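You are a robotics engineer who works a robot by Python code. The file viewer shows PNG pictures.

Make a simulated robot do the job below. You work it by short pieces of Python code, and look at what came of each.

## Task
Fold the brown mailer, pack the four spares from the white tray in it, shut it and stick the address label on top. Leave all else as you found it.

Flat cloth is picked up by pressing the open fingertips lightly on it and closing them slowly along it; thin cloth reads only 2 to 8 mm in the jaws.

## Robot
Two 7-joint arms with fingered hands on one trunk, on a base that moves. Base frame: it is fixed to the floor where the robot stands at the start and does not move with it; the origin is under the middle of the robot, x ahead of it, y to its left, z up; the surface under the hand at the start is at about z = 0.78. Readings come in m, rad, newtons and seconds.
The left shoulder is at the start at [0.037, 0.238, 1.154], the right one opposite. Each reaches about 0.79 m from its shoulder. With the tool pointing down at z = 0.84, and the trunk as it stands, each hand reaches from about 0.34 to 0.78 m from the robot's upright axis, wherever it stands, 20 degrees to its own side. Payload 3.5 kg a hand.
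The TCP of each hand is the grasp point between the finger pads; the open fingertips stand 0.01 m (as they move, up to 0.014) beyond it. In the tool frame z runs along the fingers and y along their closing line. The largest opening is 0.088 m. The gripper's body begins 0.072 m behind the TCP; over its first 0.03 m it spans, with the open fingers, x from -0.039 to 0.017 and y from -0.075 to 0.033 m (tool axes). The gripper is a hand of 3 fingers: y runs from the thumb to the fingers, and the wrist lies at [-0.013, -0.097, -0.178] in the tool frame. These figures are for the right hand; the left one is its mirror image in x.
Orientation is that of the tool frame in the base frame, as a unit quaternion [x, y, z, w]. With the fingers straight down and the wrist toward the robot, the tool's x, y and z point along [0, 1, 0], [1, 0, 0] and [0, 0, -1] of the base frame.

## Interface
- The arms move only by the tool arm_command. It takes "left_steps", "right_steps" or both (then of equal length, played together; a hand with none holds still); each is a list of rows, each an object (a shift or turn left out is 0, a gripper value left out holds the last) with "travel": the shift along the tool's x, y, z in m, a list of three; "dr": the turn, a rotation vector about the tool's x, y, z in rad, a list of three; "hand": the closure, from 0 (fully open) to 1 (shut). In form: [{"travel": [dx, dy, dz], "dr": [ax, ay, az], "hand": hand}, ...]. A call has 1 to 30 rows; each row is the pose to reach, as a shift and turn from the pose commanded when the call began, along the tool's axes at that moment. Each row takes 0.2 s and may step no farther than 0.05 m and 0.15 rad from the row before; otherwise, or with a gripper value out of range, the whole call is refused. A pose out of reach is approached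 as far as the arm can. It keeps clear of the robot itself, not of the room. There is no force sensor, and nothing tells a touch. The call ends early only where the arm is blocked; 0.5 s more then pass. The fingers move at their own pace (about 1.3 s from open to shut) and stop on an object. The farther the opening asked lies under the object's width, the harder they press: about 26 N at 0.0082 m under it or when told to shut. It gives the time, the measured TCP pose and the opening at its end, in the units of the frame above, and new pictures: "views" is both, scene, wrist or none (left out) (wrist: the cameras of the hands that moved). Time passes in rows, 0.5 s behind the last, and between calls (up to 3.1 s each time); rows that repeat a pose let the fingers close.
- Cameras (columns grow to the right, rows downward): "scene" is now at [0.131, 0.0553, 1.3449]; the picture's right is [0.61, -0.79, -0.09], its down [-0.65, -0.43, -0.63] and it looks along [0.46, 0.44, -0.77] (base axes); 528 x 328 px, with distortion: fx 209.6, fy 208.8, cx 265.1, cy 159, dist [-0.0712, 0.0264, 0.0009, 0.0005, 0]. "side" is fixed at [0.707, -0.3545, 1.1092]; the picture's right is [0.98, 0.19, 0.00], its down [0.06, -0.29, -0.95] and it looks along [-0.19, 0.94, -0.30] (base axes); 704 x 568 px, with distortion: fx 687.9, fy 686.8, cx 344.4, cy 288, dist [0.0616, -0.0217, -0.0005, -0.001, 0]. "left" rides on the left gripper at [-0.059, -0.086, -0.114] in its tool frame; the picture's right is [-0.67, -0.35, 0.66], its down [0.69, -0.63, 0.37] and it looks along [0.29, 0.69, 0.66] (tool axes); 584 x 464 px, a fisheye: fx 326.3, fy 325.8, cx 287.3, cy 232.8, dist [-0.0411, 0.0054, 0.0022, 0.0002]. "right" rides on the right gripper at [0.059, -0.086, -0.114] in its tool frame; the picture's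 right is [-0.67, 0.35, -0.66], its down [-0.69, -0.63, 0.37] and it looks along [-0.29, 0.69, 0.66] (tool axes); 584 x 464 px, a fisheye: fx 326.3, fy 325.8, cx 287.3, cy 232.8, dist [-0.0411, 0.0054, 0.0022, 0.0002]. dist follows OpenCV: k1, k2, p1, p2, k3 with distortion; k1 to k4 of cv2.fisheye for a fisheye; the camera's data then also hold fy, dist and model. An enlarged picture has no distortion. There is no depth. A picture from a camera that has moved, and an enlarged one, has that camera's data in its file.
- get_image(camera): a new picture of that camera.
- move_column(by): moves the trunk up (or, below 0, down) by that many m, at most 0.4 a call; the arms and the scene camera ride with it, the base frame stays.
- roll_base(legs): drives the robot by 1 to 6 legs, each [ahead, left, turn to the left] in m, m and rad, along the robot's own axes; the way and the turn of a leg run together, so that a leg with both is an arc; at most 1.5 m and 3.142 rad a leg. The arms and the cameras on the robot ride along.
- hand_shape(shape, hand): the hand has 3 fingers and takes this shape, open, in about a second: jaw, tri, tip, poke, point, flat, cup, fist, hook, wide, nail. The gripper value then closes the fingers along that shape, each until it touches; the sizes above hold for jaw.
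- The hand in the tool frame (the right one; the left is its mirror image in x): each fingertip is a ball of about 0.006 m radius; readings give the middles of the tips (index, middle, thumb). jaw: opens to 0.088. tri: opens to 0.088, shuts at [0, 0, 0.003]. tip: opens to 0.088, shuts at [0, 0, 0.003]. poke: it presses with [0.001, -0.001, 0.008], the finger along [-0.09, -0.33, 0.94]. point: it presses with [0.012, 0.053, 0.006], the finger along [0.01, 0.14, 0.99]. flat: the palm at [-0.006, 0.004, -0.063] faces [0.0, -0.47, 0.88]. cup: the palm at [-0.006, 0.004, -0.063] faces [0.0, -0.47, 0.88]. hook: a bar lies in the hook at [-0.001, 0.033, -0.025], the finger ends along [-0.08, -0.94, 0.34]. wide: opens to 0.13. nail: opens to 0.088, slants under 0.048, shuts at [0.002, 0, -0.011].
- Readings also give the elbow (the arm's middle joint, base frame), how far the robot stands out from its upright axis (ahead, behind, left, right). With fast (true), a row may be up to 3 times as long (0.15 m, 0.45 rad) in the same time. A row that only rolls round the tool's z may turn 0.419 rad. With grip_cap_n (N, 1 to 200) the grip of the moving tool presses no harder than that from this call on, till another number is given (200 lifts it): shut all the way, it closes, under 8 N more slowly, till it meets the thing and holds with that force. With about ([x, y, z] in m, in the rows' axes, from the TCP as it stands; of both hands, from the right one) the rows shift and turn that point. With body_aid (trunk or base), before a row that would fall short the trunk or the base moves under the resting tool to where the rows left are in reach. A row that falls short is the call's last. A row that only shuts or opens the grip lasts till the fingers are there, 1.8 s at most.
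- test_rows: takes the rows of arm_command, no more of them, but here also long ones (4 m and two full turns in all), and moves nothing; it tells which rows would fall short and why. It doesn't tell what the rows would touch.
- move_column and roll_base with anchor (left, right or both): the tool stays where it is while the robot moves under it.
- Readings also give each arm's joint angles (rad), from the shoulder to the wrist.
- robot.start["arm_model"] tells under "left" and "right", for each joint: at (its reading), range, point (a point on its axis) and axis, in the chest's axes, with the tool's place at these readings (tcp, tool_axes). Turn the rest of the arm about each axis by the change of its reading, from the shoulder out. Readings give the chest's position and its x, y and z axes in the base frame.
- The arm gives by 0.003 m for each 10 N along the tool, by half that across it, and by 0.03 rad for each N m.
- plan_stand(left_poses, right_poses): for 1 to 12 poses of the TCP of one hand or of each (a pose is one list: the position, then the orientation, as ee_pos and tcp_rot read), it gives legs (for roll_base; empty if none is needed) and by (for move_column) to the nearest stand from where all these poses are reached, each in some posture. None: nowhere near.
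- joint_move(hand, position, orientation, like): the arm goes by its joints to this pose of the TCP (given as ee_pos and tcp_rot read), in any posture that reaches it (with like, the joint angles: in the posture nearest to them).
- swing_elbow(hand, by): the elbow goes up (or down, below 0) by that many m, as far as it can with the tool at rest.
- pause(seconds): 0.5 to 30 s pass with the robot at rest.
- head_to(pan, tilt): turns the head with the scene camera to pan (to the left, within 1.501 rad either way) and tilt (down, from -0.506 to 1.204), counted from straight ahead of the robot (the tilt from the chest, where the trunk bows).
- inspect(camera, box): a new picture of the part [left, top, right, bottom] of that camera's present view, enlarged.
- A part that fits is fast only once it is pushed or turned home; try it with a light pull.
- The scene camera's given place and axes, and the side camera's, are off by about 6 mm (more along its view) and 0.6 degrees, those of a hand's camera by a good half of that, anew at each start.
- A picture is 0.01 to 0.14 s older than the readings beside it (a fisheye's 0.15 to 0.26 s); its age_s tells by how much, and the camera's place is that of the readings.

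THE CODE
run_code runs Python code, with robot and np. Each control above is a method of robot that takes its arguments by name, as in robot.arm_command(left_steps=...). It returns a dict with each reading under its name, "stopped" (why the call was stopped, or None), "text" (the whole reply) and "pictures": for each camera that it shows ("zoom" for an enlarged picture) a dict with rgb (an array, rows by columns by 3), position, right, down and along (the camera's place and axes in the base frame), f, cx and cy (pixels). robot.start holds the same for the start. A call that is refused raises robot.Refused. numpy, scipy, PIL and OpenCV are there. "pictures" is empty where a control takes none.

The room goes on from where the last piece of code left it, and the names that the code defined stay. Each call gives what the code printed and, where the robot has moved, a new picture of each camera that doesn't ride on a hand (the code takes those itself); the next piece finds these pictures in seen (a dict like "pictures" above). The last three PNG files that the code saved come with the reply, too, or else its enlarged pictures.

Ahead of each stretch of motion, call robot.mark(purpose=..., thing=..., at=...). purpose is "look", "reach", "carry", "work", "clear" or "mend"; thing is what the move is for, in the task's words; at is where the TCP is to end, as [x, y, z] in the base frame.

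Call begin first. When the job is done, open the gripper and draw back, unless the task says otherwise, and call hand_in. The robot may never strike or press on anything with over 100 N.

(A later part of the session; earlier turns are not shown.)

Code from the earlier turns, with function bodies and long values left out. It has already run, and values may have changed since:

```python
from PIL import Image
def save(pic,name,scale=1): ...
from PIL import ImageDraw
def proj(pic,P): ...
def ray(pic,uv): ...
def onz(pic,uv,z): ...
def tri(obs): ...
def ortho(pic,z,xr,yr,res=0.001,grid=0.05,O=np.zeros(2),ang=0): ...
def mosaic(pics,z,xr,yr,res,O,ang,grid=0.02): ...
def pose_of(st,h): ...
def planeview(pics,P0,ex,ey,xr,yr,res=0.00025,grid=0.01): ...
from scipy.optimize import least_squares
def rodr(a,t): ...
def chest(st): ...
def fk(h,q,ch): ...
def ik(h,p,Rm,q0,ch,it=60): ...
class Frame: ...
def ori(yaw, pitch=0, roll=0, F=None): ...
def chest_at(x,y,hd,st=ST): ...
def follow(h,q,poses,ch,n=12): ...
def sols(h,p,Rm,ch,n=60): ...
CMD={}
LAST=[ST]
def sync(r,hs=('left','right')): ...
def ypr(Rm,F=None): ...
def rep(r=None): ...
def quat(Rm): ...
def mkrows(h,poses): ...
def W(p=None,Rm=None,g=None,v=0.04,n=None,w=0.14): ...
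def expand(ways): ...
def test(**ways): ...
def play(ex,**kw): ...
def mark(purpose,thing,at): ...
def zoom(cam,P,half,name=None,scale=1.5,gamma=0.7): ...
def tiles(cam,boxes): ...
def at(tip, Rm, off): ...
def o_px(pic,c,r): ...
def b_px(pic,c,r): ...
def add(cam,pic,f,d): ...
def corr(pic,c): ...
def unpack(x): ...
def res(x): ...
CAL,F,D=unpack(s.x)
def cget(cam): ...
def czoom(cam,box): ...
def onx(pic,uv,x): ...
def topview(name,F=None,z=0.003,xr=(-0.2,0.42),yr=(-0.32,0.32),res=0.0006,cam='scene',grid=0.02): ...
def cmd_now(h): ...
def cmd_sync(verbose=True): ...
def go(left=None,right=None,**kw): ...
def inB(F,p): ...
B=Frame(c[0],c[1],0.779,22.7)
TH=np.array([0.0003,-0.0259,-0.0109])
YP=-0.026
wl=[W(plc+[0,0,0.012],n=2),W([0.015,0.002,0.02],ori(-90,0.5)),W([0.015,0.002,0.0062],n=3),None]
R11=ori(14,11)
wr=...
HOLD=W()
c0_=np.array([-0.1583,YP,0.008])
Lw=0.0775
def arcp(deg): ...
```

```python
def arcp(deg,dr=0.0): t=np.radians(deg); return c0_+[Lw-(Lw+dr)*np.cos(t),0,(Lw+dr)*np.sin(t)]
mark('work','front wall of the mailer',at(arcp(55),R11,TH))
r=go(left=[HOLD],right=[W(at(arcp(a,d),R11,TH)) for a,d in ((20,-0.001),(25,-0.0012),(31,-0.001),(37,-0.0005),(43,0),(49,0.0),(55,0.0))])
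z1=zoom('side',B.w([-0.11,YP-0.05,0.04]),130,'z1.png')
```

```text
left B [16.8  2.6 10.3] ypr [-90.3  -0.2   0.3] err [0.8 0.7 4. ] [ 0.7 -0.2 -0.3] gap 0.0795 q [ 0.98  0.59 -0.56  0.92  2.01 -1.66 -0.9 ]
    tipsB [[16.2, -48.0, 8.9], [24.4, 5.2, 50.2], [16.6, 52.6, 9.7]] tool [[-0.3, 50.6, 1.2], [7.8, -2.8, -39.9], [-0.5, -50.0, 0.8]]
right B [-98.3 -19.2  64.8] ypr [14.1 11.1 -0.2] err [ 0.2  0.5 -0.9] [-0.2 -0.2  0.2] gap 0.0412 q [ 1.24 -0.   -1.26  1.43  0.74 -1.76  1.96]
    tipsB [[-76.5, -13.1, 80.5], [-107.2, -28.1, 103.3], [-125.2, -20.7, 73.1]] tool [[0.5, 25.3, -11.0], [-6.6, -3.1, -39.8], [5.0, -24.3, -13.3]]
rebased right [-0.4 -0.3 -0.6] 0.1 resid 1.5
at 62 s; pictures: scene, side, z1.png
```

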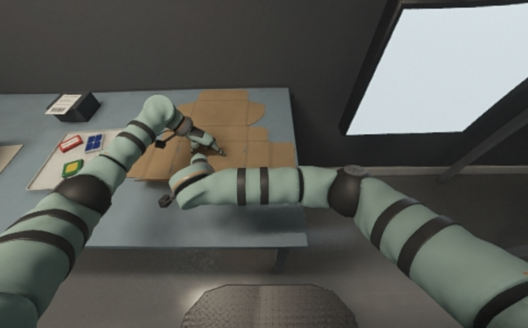

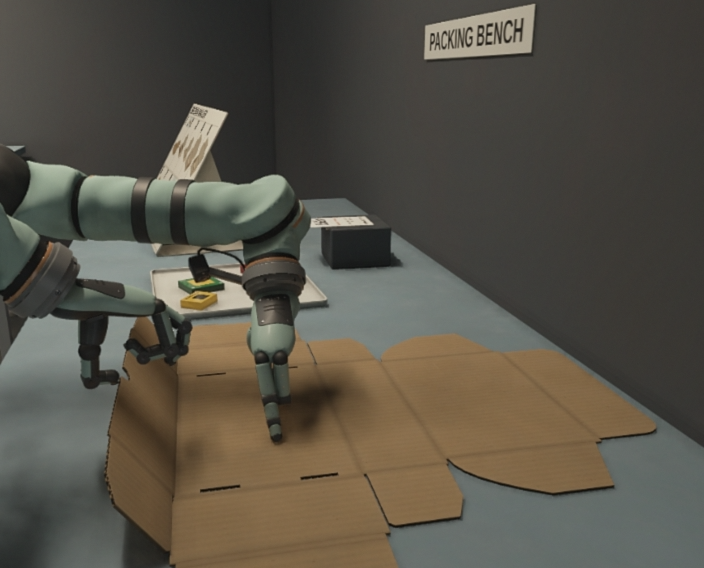

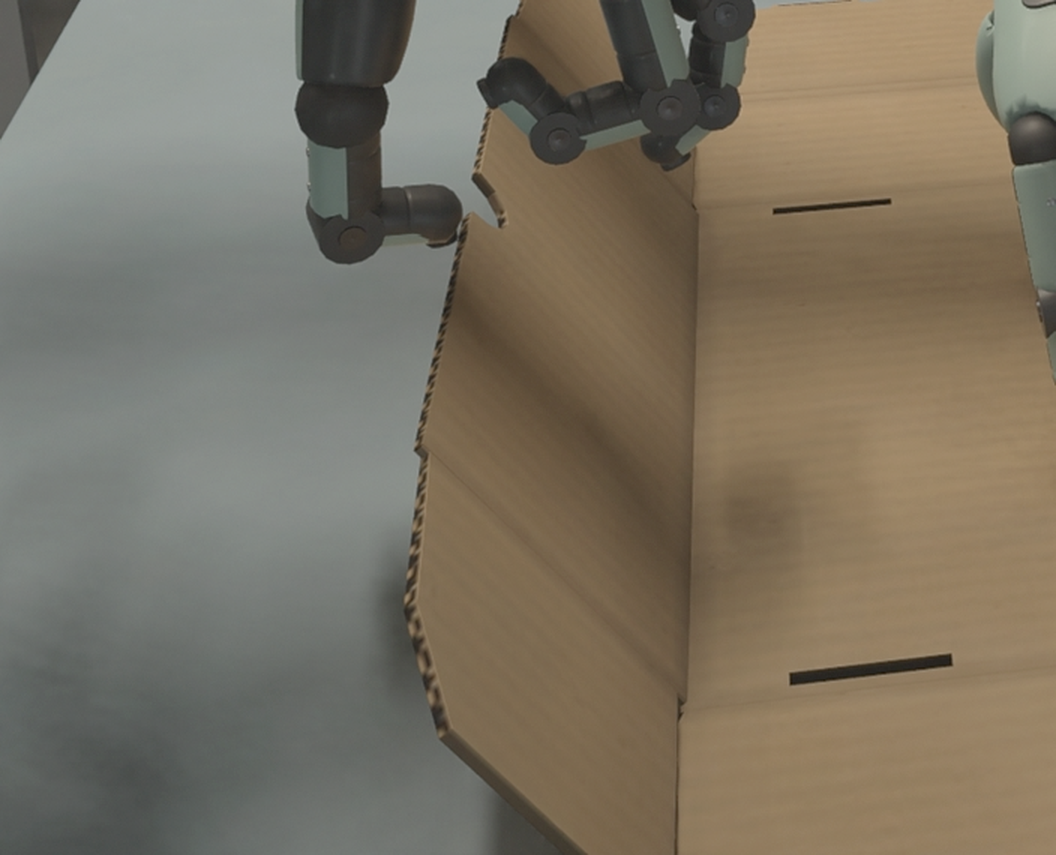

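```python
HX=0.0788; HY=0.1235
def mir(P): return [(x,-y) for x,y in P]
PAN={}
PAN['base']=dict(par=None,poly=[(-HX,-HY),(HX,-HY),(HX,HY),(-HX,HY)])
PAN['front']=dict(par='base',pt=(-HX,0),ax=(0,1,0),poly=[(-HX,-.12),(-HX,.12),(-.1565,.12),(-.1565,.011),(-.1455,0),(-.1565,-.011),(-.1565,-.12)])
PAN['back']=dict(par='base',pt=(HX,0),ax=(0,-1,0),poly=[(HX,-.12),(HX,.12),(.157,.12),(.157,-.12)])
PAN['lid']=dict(par='back',pt=(.157,0),ax=(0,-1,0),poly=[(.157,-.1125),(.157,.1125),(.309,.1125),(.309,-.1125)])
PAN['tuck']=dict(par='lid',pt=(.309,0),ax=(0,-1,0),poly=[(.309,-.107),(.309,.107),(.362,.106),(.376,.100),(.382,.086),(.382,-.086),(.376,-.100),(.362,-.106)])
for s,n in ((1,'L'),(-1,'R')):
    f=(lambda P:P) if s>0 else mir
    ear=[(.082,.12),(.082,.190),(.086,.1942),(.139,.1942),(.151,.169),(.154,.12)]
    PAN['be'+n]=dict(par='back',pt=(0,s*.12),ax=(s,0,0),poly=f(ear))
    PAN['fe'+n]=dict(par='front',pt=(0,s*.12),ax=(s,0,0),poly=f([(-x,y) for x,y in ear]))
    PAN['s'+n]=dict(par='base',pt=(0,s*HY),ax=(s,0,0),poly=f([(-.0805,HY),(.0805,HY),(.0805,.200),(-.0805,.200)]))
    PAN['t'+n]=dict(par='s'+n,pt=(0,s*.200),ax=(s,0,0),poly=f([(-.076,.200),(.076,.200),(.076,.2068),(-.076,.2068)]))
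    PAN['i'+n]=dict(par='t'+n,pt=(0,s*.2068),ax=(s,0,0),poly=f([(-.076,.2068),(.076,.2068),(.073,.2836),(.054,.2836),(.054,.2865),(.029,.2865),(.029,.2836),(-.029,.2836),(-.029,.2865),(-.054,.2865),(-.054,.2836),(-.073,.2836)]))
    PAN['d'+n]=dict(par='lid',pt=(0,s*.1125),ax=(s,0,0),poly=f([(.158,.1125),(.162,.128),(.173,.144),(.195,.163),(.2244,.1804),(.2803,.1804),(.302,.1125)]))
ANGS={k:0.0 for k in PAN if k!='base'}; HZ=0.0015
def ptf(k,A):
    d=PAN[k]
    if d['par'] is None: return A.get('_R',np.eye(3)),A.get('_t',np.zeros(3))
    Rp,tp=ptf(d['par'],A); Rk=rodr(np.array(d['ax'],float),np.radians(A[k])); c=np.array([*d['pt'],HZ])
    return Rp@Rk, Rp@(c-Rk@c)+tp
def pp(k,x,y,z=0.003,A=None):
    Rk,t=ptf(k,A or ANGS); return Rk@np.array([x,y,z])+t
def overlay(pic,name,A=None,F=None,scale=1.5,gamma=0.75,z=0.003):
    A=A or ANGS; F=F or B
    im=Image.fromarray((255*(pic['rgb']/255.)**gamma).astype(np.uint8)); im=im.resize((int(im.width*scale),int(im.height*scale)),Image.LANCZOS); d=ImageDraw.Draw(im,'RGBA')
    polys=[(k,v['poly']) for k,v in PAN.items()]+[('base',[(sx*.0258,sy*.1142),(sx*.0578,sy*.1142),(sx*.0578,sy*.1186),(sx*.0258,sy*.1186)]) for sx in (1,-1) for sy in (1,-1)]
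    for k,poly in polys:
        P=np.array([pp(k,x,y,z,A) for x,y in poly+poly[:1]]); Q=np.concatenate([np.linspace(a,b,6) for a,b in zip(P[:-1],P[1:])])
        uv=(proj(pic,F.w(Q))+0.5)*scale-0.5
        if (uv<-5000).any(): continue
        d.line([tuple(u) for u in uv],fill=(0,255,255,150),width=1)
    im.save(name)
def view(cam,P,half,name,A=None,scale=1.5,ov=True):
    z=corr(zoom(cam,B.w(P),half),CAL[cam])
    if ov: overlay(z,name,A,scale=scale)
    else: save({'rgb':(255*(z['rgb']/255.)**0.75).astype(np.uint8)},name,scale)
    z['scale']=scale; return z
def fit(obs,keys,pose=False,F=None):
    # obs: (pic,(u,v) in the saved picture,panel,x,y,z)
    F=F or B
    def un(x):
        A=dict(ANGS); A.update(zip(keys,x)); G=F
        if pose: c=F.w([x[-3]/1000,x[-2]/1000,0]); G=Frame(*c,F.deg+x[-1])
        return A,G
    def f(x):
        A,G=un(x); return np.concatenate([proj(pic,G.w(pp(k,a,b,c,A)))-((np.array(uv)+0.5)/pic.get('scale',1)-0.5) for pic,uv,k,a,b,c in obs])
    s=least_squares(f,[ANGS[k] for k in keys]+([0,0,0] if pose else [])); A,G=un(s.x)
    print('fit',dict(zip(keys,np.round(s.x,1))),'pose',np.round(s.x[len(keys):],1),'res',np.round(s.fun,1)); return A,G
ANGS['front']=55
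v1=view('side',[0,-0.03,0.02],250,'z1.png',scale=2)
v2=view('scene',[0.05,0,0.02],110,'z2.png',scale=2.4)
```

```text
at 65 s; pictures: z1.png, z2.png
```

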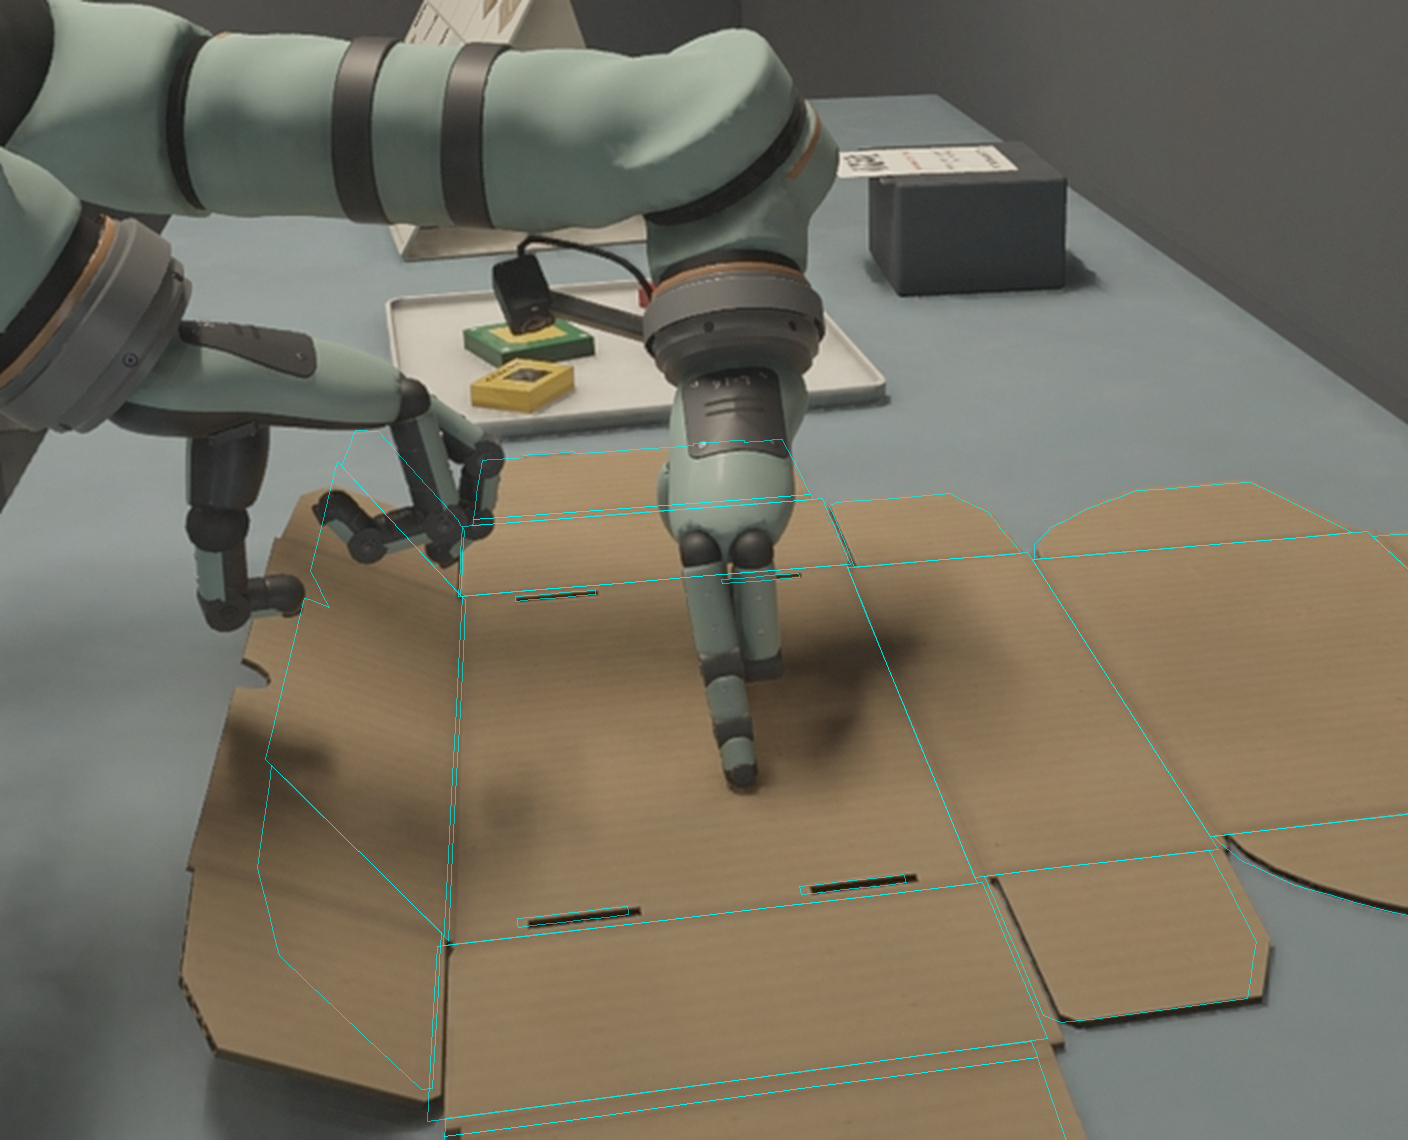

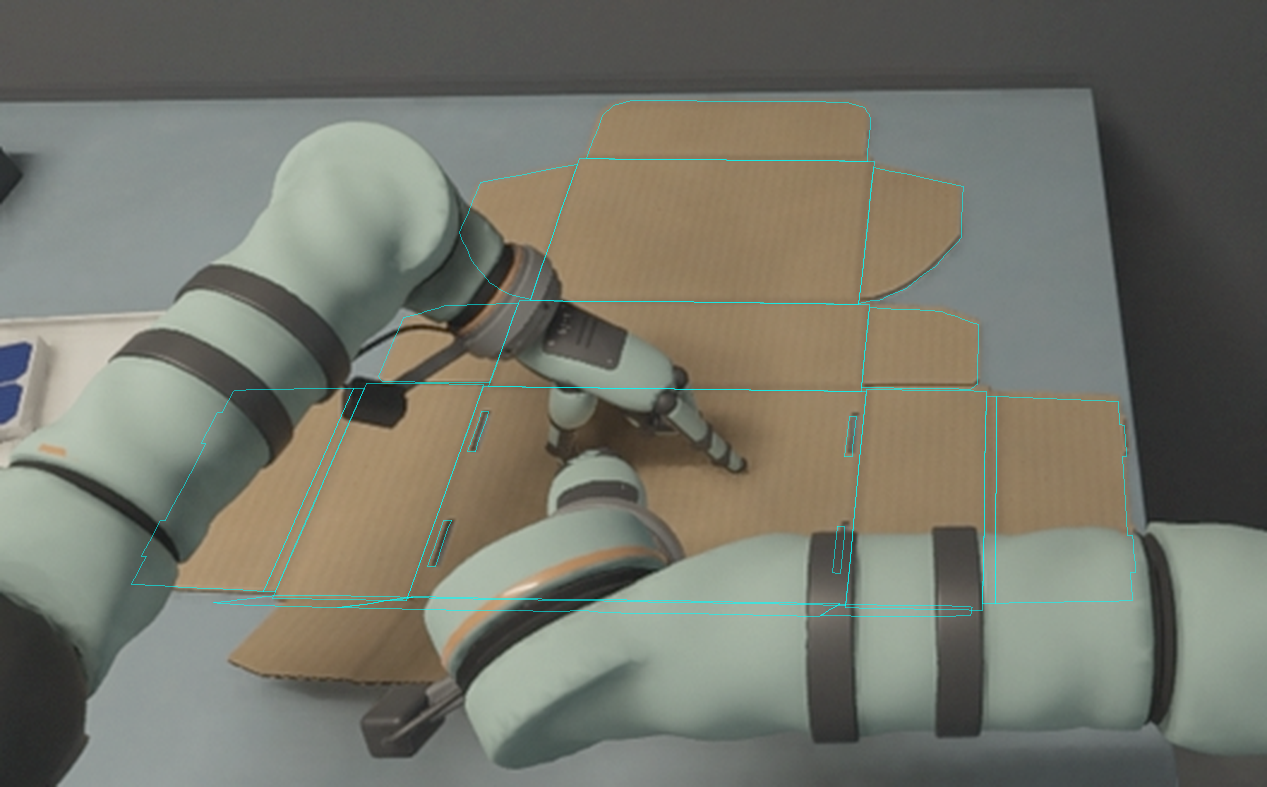

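```python
A,G=fit([(v1,(190,866),'front',-.1565,-.12,.003),(v1,(217,1049),'feR',-.139,-.1942,.003),(v1,(528,921),'base',-.0578,-.1142,.003),(v1,(916,875),'base',.0578,-.1142,.003),(v1,(516,596),'base',-.0578,.1186,.003),(v1,(1262,996),'beR',.139,-.1942,.003),(v1,(1251,482),'dL',.2803,.1804,.003)],['front','feR'],pose=True)
```

```text
fit {'front': np.float64(26.1), 'feR': np.float64(-0.1)} pose [ 2.1 -1.2  0.6] res [-0.1 -0.   0.4  0.2  0.5  0.  -0.9 -0.1  0.9  1.2 -0.5  0.2 -0.3 -0.6]
at 65 s; pictures: none, as the robot has not moved
```

```python
ANGS.update(A); ANGS['feR']=0; B=G
def fw(deg,r=0.066,off=0.008,Y=-0.09):
    t=np.radians(deg); return np.array([-HX-r*np.cos(t)-off*np.sin(t),Y,HZ+r*np.sin(t)-off*np.cos(t)])
def T(tip,Rm,off=None,**k): return W(at(tip,Rm,TH if off is None else off),Rm,**k)
wr=[T([-0.150,-0.06,0.066],ori(12,18)),T([-0.162,-0.09,0.045],ori(10,25)),T([-0.160,-0.09,0.025],ori(10,25)),T(fw(28,0.069),ori(10,25),v=0.012)]
wr+=[T(fw(a),ori(10,p)) for a,p in ((40,22),(52,19),(64,16),(76,13),(88,10),(98,7),(107,5),(114,3),(119,2))]+[HOLD]
t=test(left=[HOLD],right=wr)
```

```text
TEST rows 16 every row is in reach
left fingertips at the last pose, as now bent (base frame): [[0.535, 0.2, 0.785], [0.521, 0.253, 0.825], [0.496, 0.292, 0.785]]
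right fingertips at the last pose, as now bent (base frame): [[0.533, 0.164, 0.844], [0.513, 0.141, 0.872], [0.49, 0.136, 0.844]]
at 67 s; pictures: scene, side
```

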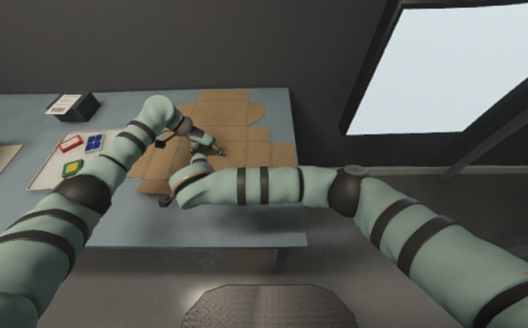

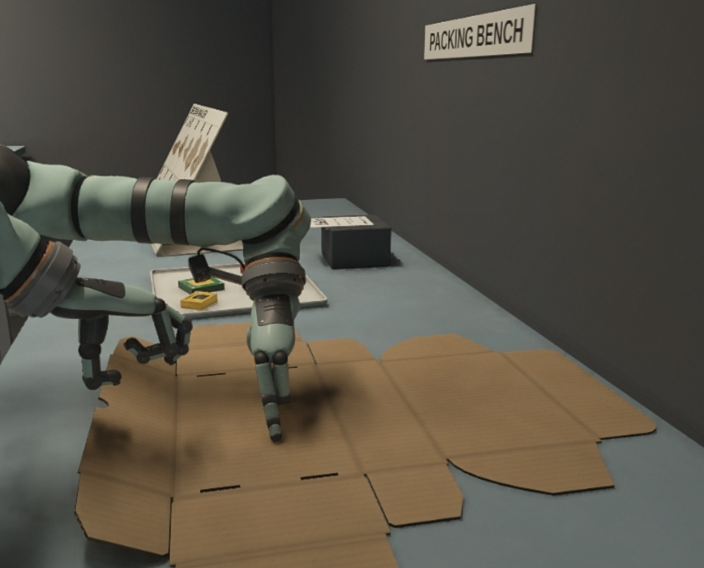

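```python
mark('work','front wall of the mailer',at(fw(119),ori(10,2),TH))
r=go(left=[HOLD],right=wr)
ANGS['front']=119
v1=view('side',[-0.03,-0.05,0.04],170,'z1.png',scale=2)
```

```text
left B [15.   3.1  9.9] ypr [-90.9  -0.2   0.3] err [1.1 0.1 3.6] [ 0.7 -0.3 -0.3] gap 0.0792 q [ 0.98  0.59 -0.56  0.91  2.01 -1.66 -0.9 ]
    tipsB [[14.0, -47.5, 8.5], [22.7, 5.7, 49.8], [14.3, 50.2, 9.8]] tool [[-0.3, 50.6, 1.2], [7.8, -2.8, -39.9], [-1.4, -47.1, 0.2]]
right B [-27.8 -83.3  57.2] ypr [9.9 2.  0.2] err [0.1 2.4 4.1] [ 0.2  0.  -0.1] gap 0.0395 q [ 1.3   0.17 -1.21  1.33  0.94 -1.58  1.76]
    tipsB [[-3.3, -78.6, 69.1], [-31.0, -90.7, 96.8], [-52.8, -85.7, 68.6]] tool [[0.5, 25.3, -11.0], [-6.6, -3.1, -39.8], [2.0, -24.6, -12.3]]
at 72 s; pictures: scene, side, z1.png
```

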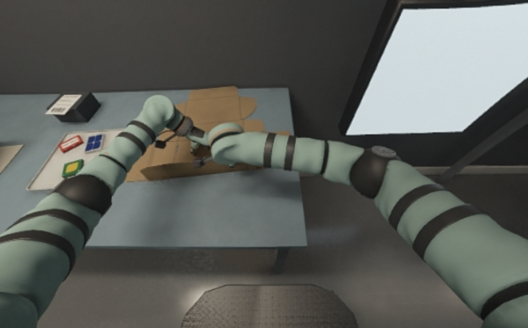

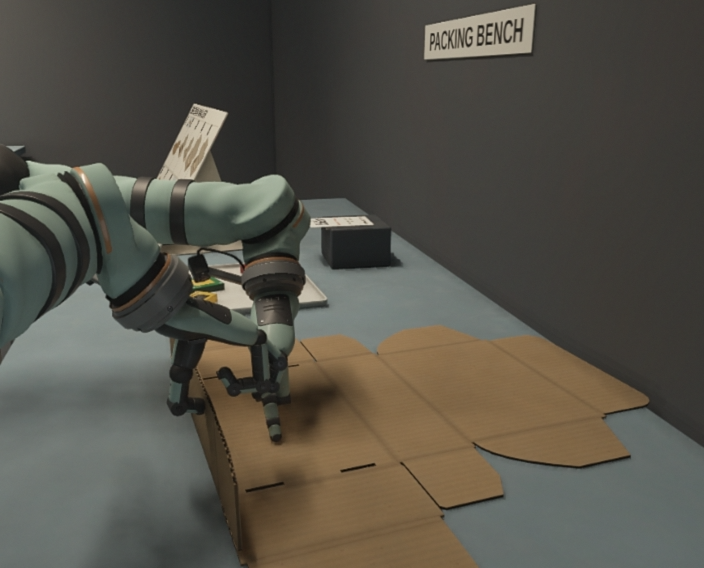

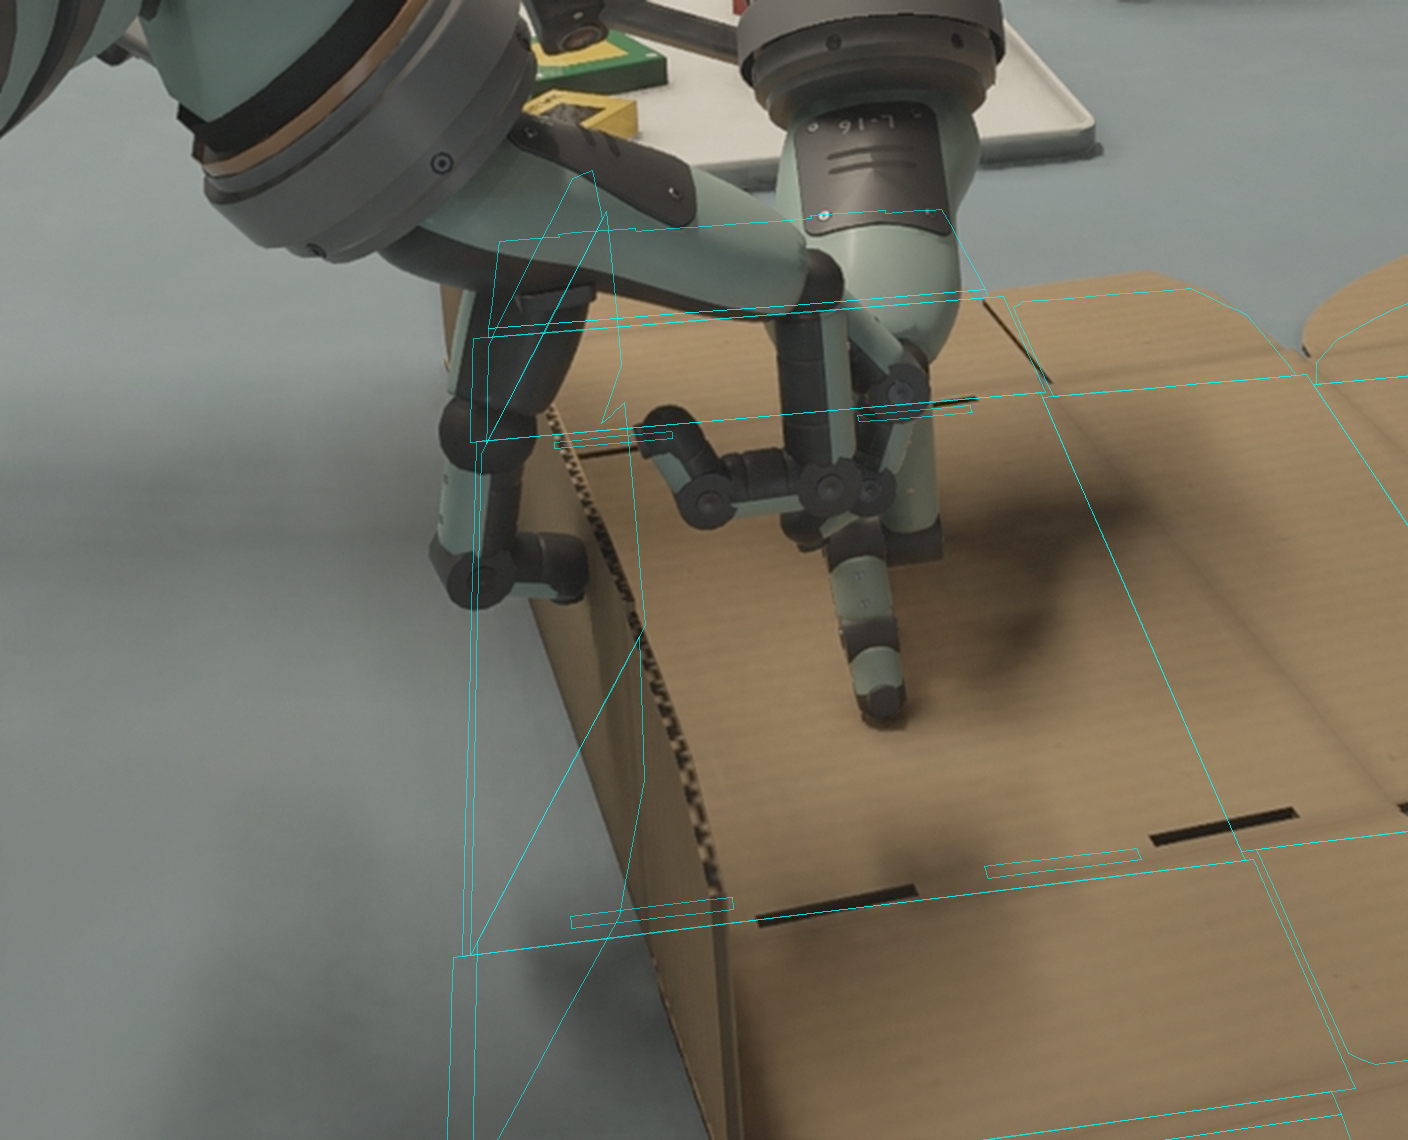

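```python
r=robot.pause(seconds=0.5); LAST[0]=r; cmd_sync(); rep()
A,G=fit([(v1,(757,922),'base',-.0578,-.1142,.003),(v1,(1295,809),'base',.0578,-.1142,.003),(v1,(977,397),'base',.0578,.1186,.003),(v1,(1147,271),'beL',.139,.1942,.003),(v1,(718,893),'feR',-.139,-.1942,.0015)],['front'],pose=True)
v1=view('side',[-0.03,-0.05,0.04],220,'z1.png',scale=2,ov=False); overlay(v1,'z1.png',A,G,scale=2)
v2=view('left',[-0.06,-0.05,0.03],200,'z2.png',scale=2,ov=False); overlay(v2,'z2.png',A,G,scale=2)
v3=view('right',[-0.06,-0.07,0.03],200,'z3.png',scale=2,ov=False); overlay(v3,'z3.png',A,G,scale=2)
```

```text
left B [14.9  3.1  9.9] ypr [-90.8  -0.2   0.3] err [1.  0.1 3.6] [ 0.7 -0.3 -0.2] gap 0.0792 q [ 0.98  0.59 -0.56  0.91  2.01 -1.66 -0.9 ]
    tipsB [[14.0, -47.4, 8.5], [22.6, 5.7, 49.8], [14.2, 50.3, 9.8]] tool [[-0.3, 50.6, 1.2], [7.8, -2.8, -39.9], [-1.4, -47.1, 0.2]]
right B [-27.4 -83.6  57.2] ypr [9.9 2.  0.2] err [0.4 2.2 4.1] [ 0.2  0.  -0.1] gap 0.0403 q [ 1.3   0.17 -1.21  1.33  0.94 -1.58  1.76]
    tipsB [[-3.0, -78.8, 69.1], [-30.7, -90.9, 96.8], [-53.1, -85.7, 67.2]] tool [[0.5, 25.3, -11.0], [-6.6, -3.1, -39.8], [2.3, -25.3, -10.9]]
fit {'front': np.float64(88.7)} pose [19.7 -1.3  8.2] res [ 0.8 -2.2 -1.5 -0.3 -1.2  0.2  1.4  0.6  0.5  2.1]
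at 78 s; pictures: scene, side, z1.png, z2.png, z3.png
```

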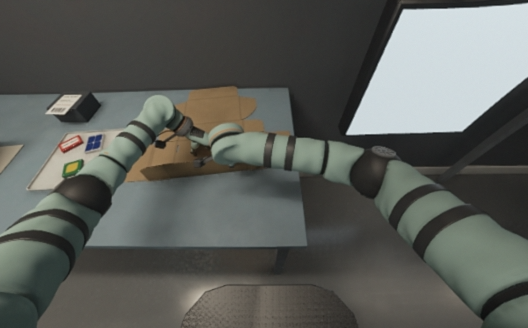

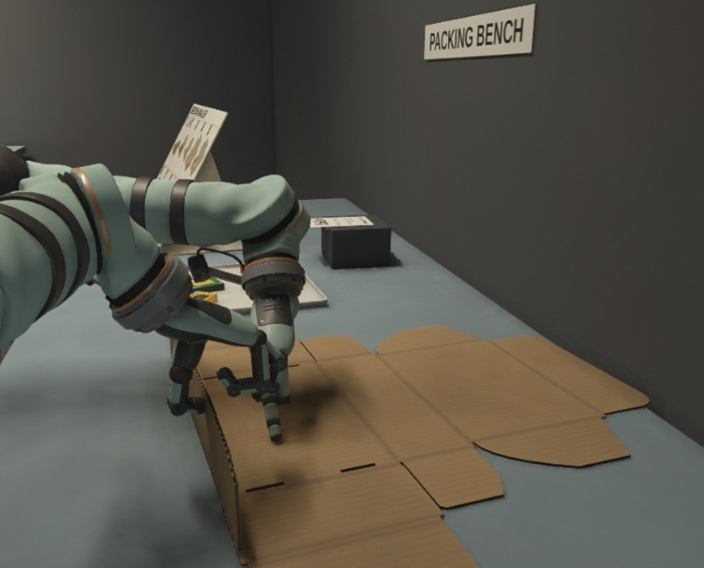

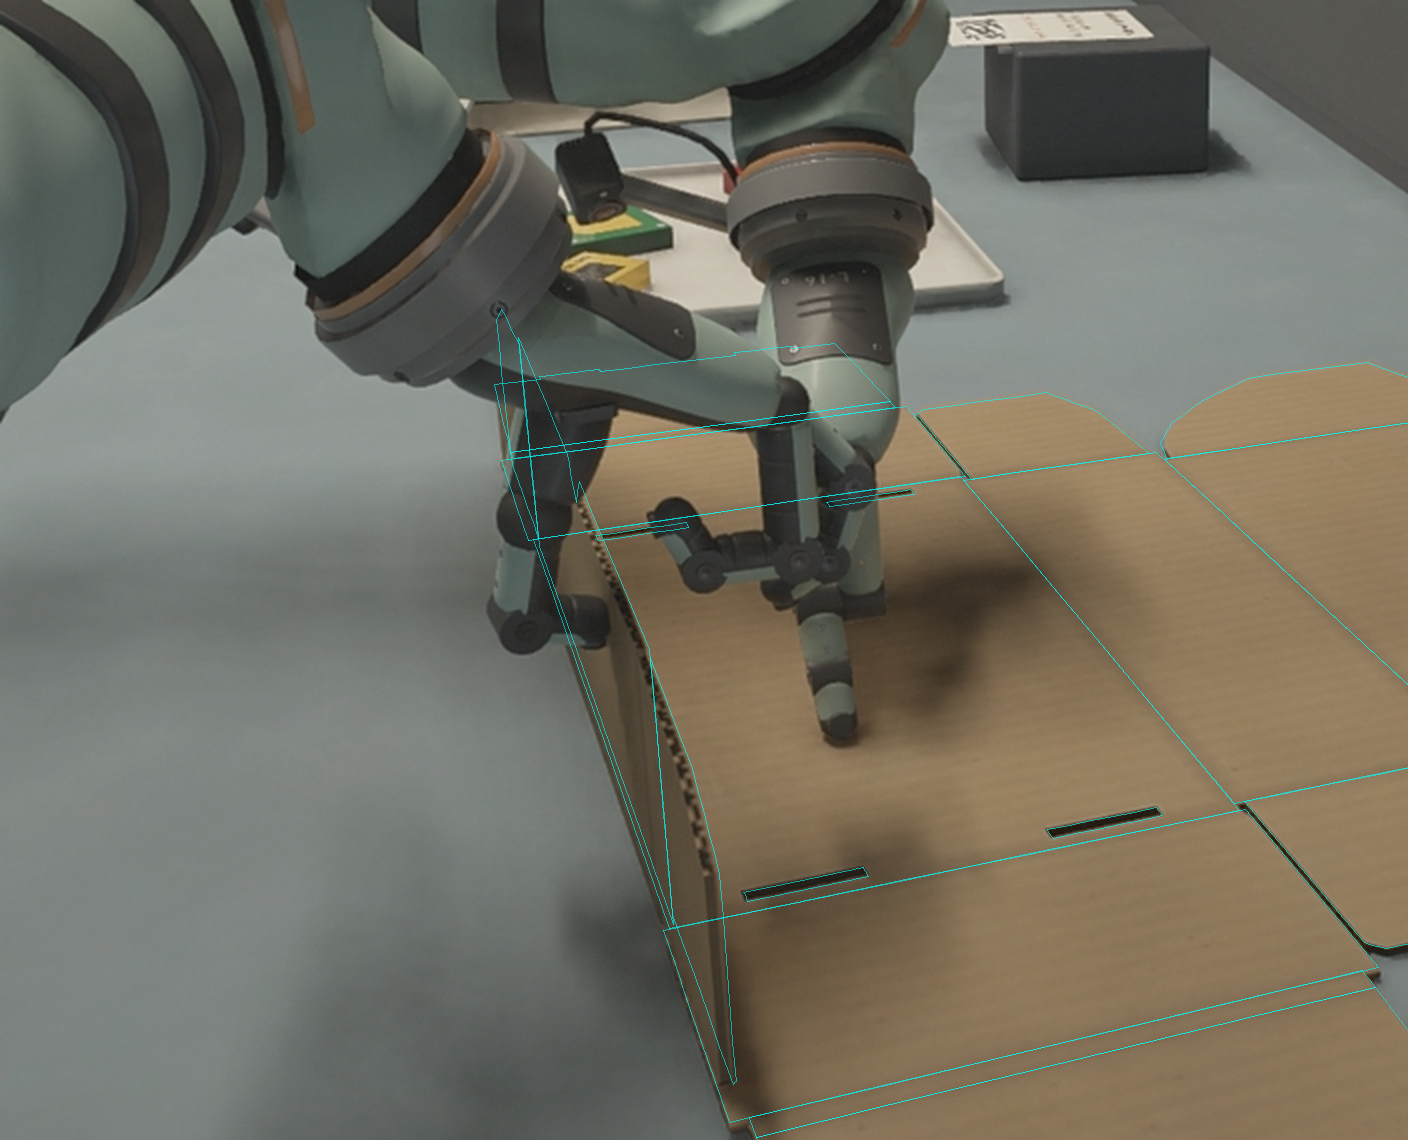

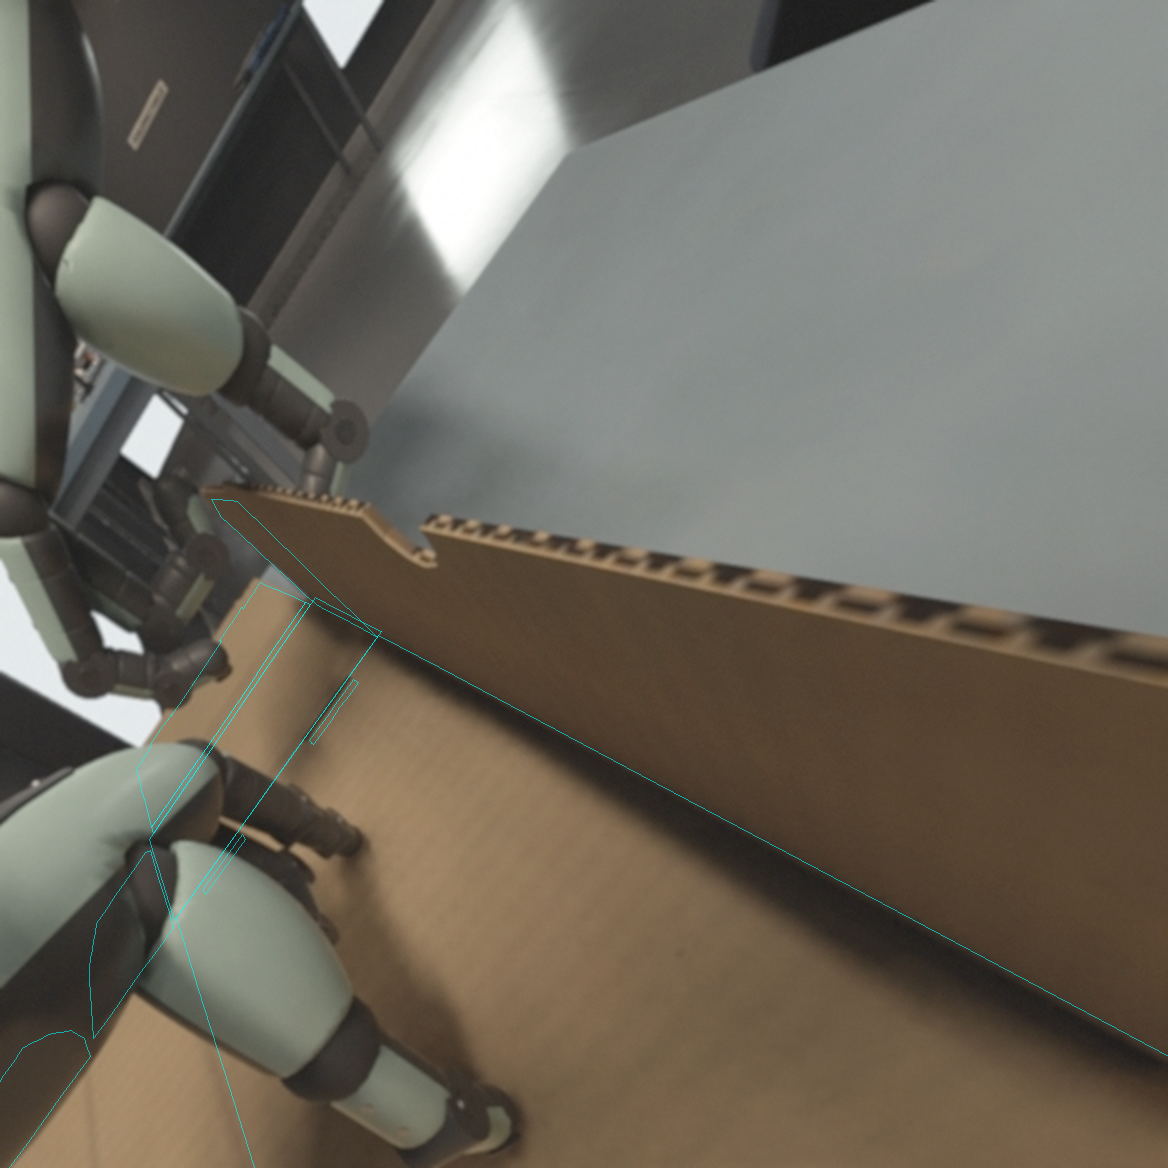

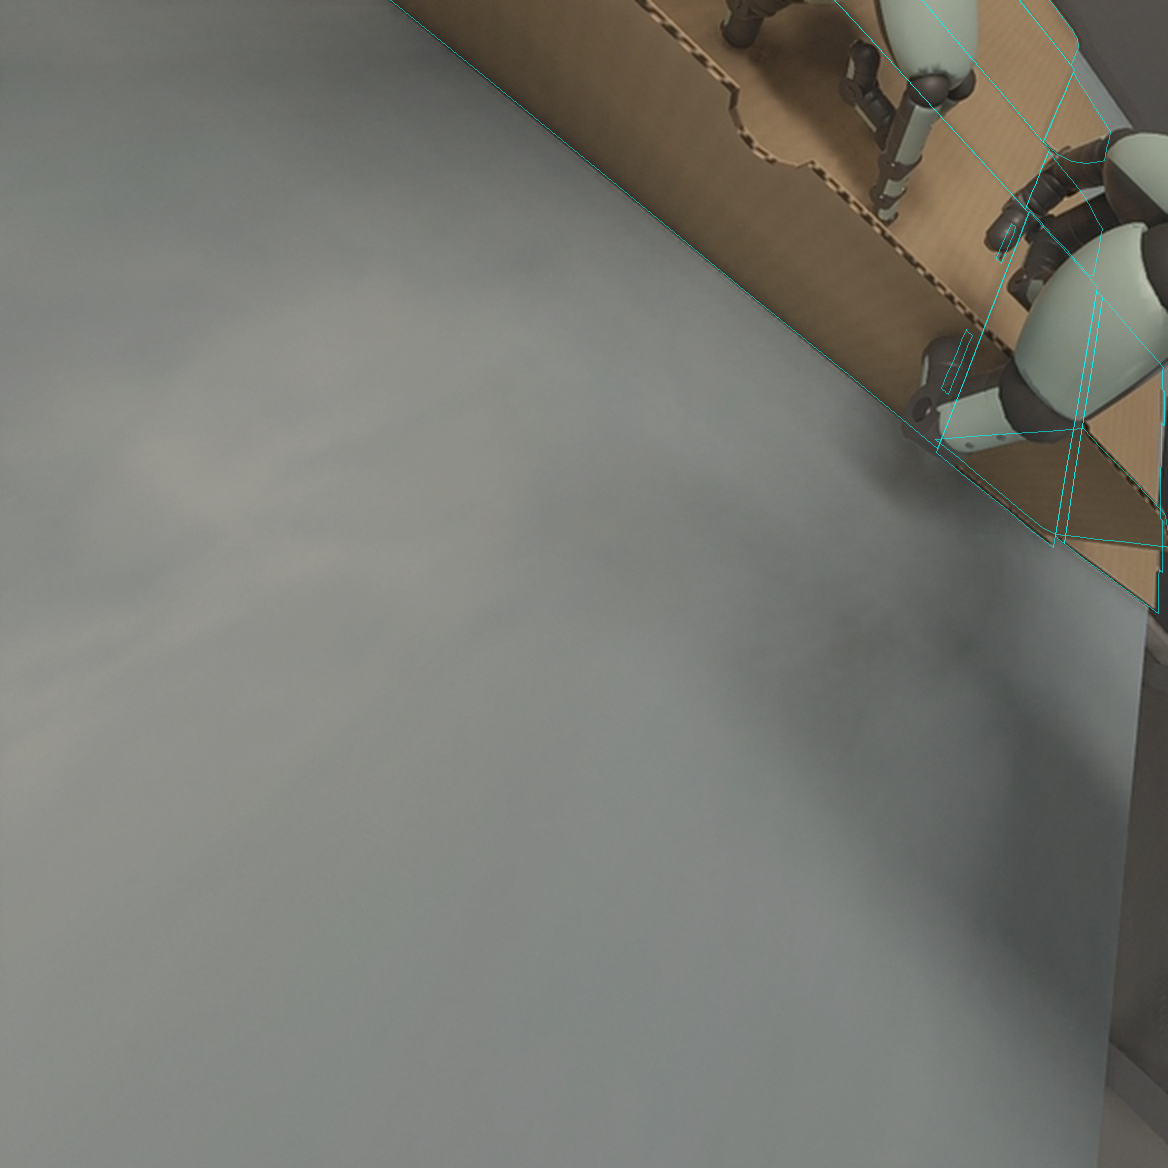

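```python
B=G; ANGS.update(A)
plc=B.b(CMD['left'][0]); Rr=CMD['right'][1]; tb=B.b(CMD['right'][0]+Rr@TH); print(plc,tb)
mark('mend','front wall of the mailer: fold past upright',at(fw(106,Y=-0.08),Rr,TH))
r=go(left=[W(plc-[0,0,0.005],n=3),HOLD,HOLD,HOLD],right=[HOLD,T(fw(97,0.063,Y=-0.077),Rr),T(fw(102,0.064,Y=-0.079),Rr),T(fw(106,0.064,Y=-0.08),Rr)])
ANGS['front']=106
v1=view('side',[-0.03,-0.05,0.04],170,'z1.png',scale=2)
```

```text
[-0.00508415  0.00513413  0.00632173] [-0.08544109 -0.07724381  0.06310338]
left B [-3.9  5.1  9.5] ypr [-98.9  -0.4   0.2] err [ 1.2 -0.   8.2] [ 0.9 -0.3 -0.1] gap 0.0793 q [ 0.99  0.58 -0.56  0.9   2.   -1.66 -0.91]
    tipsB [[-12.0, -44.8, 7.9], [4.1, 6.4, 49.4], [2.0, 51.9, 9.6]] tool [[-0.3, 50.6, 1.2], [7.8, -2.8, -39.9], [-1.4, -47.1, 0.2]]
right B [-42.3 -76.3  57. ] ypr [1.7 2.  0.2] err [0.3 3.2 1.8] [ 0.2  0.  -0.1] gap 0.0403 q [ 1.31  0.15 -1.2   1.24  0.93 -1.52  1.7 ]
    tipsB [[-17.5, -75.1, 68.9], [-46.6, -83.1, 96.6], [-70.0, -75.1, 67.0]] tool [[0.5, 25.3, -11.0], [-6.6, -3.1, -39.8], [2.0, -27.3, -11.0]]
rebased right [ 0.5 -0.   0.4] 0.07 resid 0.7
at 81 s; pictures: scene, side, z1.png
```

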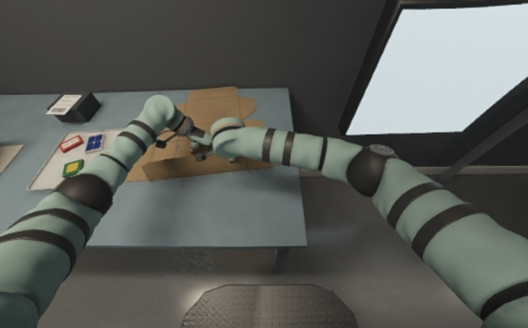

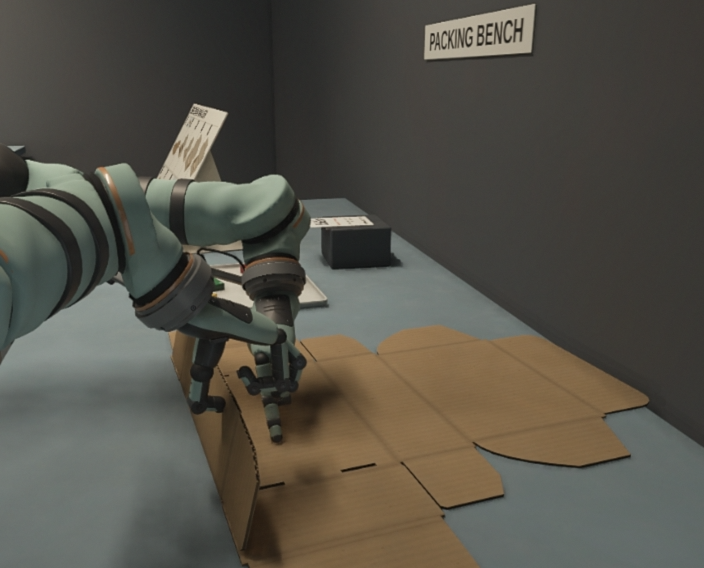

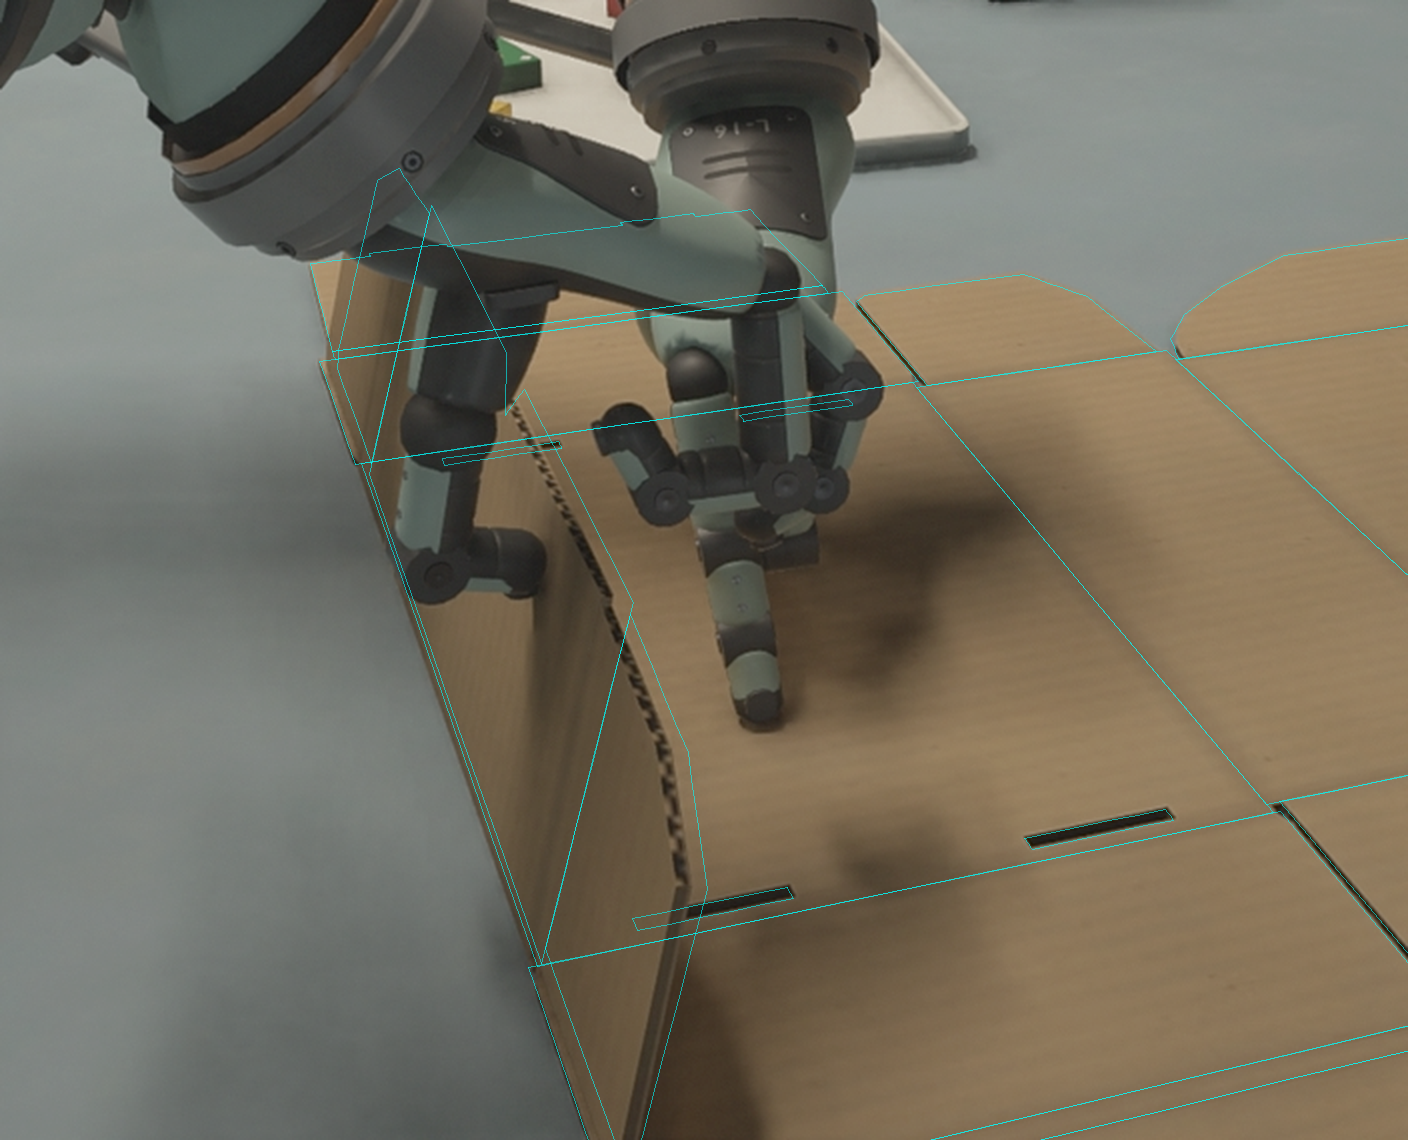

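```python
mark('work','front wall of the mailer',at(fw(122,Y=-0.083),Rr,TH))
r=go(left=[HOLD],right=[T(fw(112,0.064,Y=-0.082),Rr),T(fw(118,0.064,Y=-0.083),Rr),T(fw(122,0.064,Y=-0.083),Rr)])
ANGS['front']=120
v1=view('side',[-0.03,-0.05,0.04],170,'z1.png',scale=2)
```

```text
left B [-3.6  5.   9.4] ypr [-98.7  -0.5   0.2] err [ 1.5 -0.1  8.1] [ 1.  -0.4  0. ] gap 0.0788 q [ 0.99  0.58 -0.56  0.9   2.   -1.66 -0.91]
    tipsB [[-11.5, -44.9, 7.7], [4.4, 6.3, 49.4], [2.7, 52.8, 9.8]] tool [[-0.3, 50.6, 1.2], [7.8, -2.8, -39.9], [-1.1, -48.2, 0.0]]
right B [-25.9 -79.9  51.1] ypr [1.7 2.  0.2] err [-0.5  2.6  1.1] [ 0.2  0.  -0.1] gap 0.0412 q [ 1.33  0.13 -1.19  1.15  0.92 -1.44  1.63]
    tipsB [[-1.0, -78.7, 63.0], [-30.2, -86.7, 90.7], [-51.9, -78.6, 61.5]] tool [[0.5, 25.3, -11.0], [-6.6, -3.1, -39.8], [2.1, -25.6, -11.3]]
rebased left [-0.5 -0.3  0.2] 0.05 resid 0.6
at 83 s; pictures: scene, side, z1.png
```

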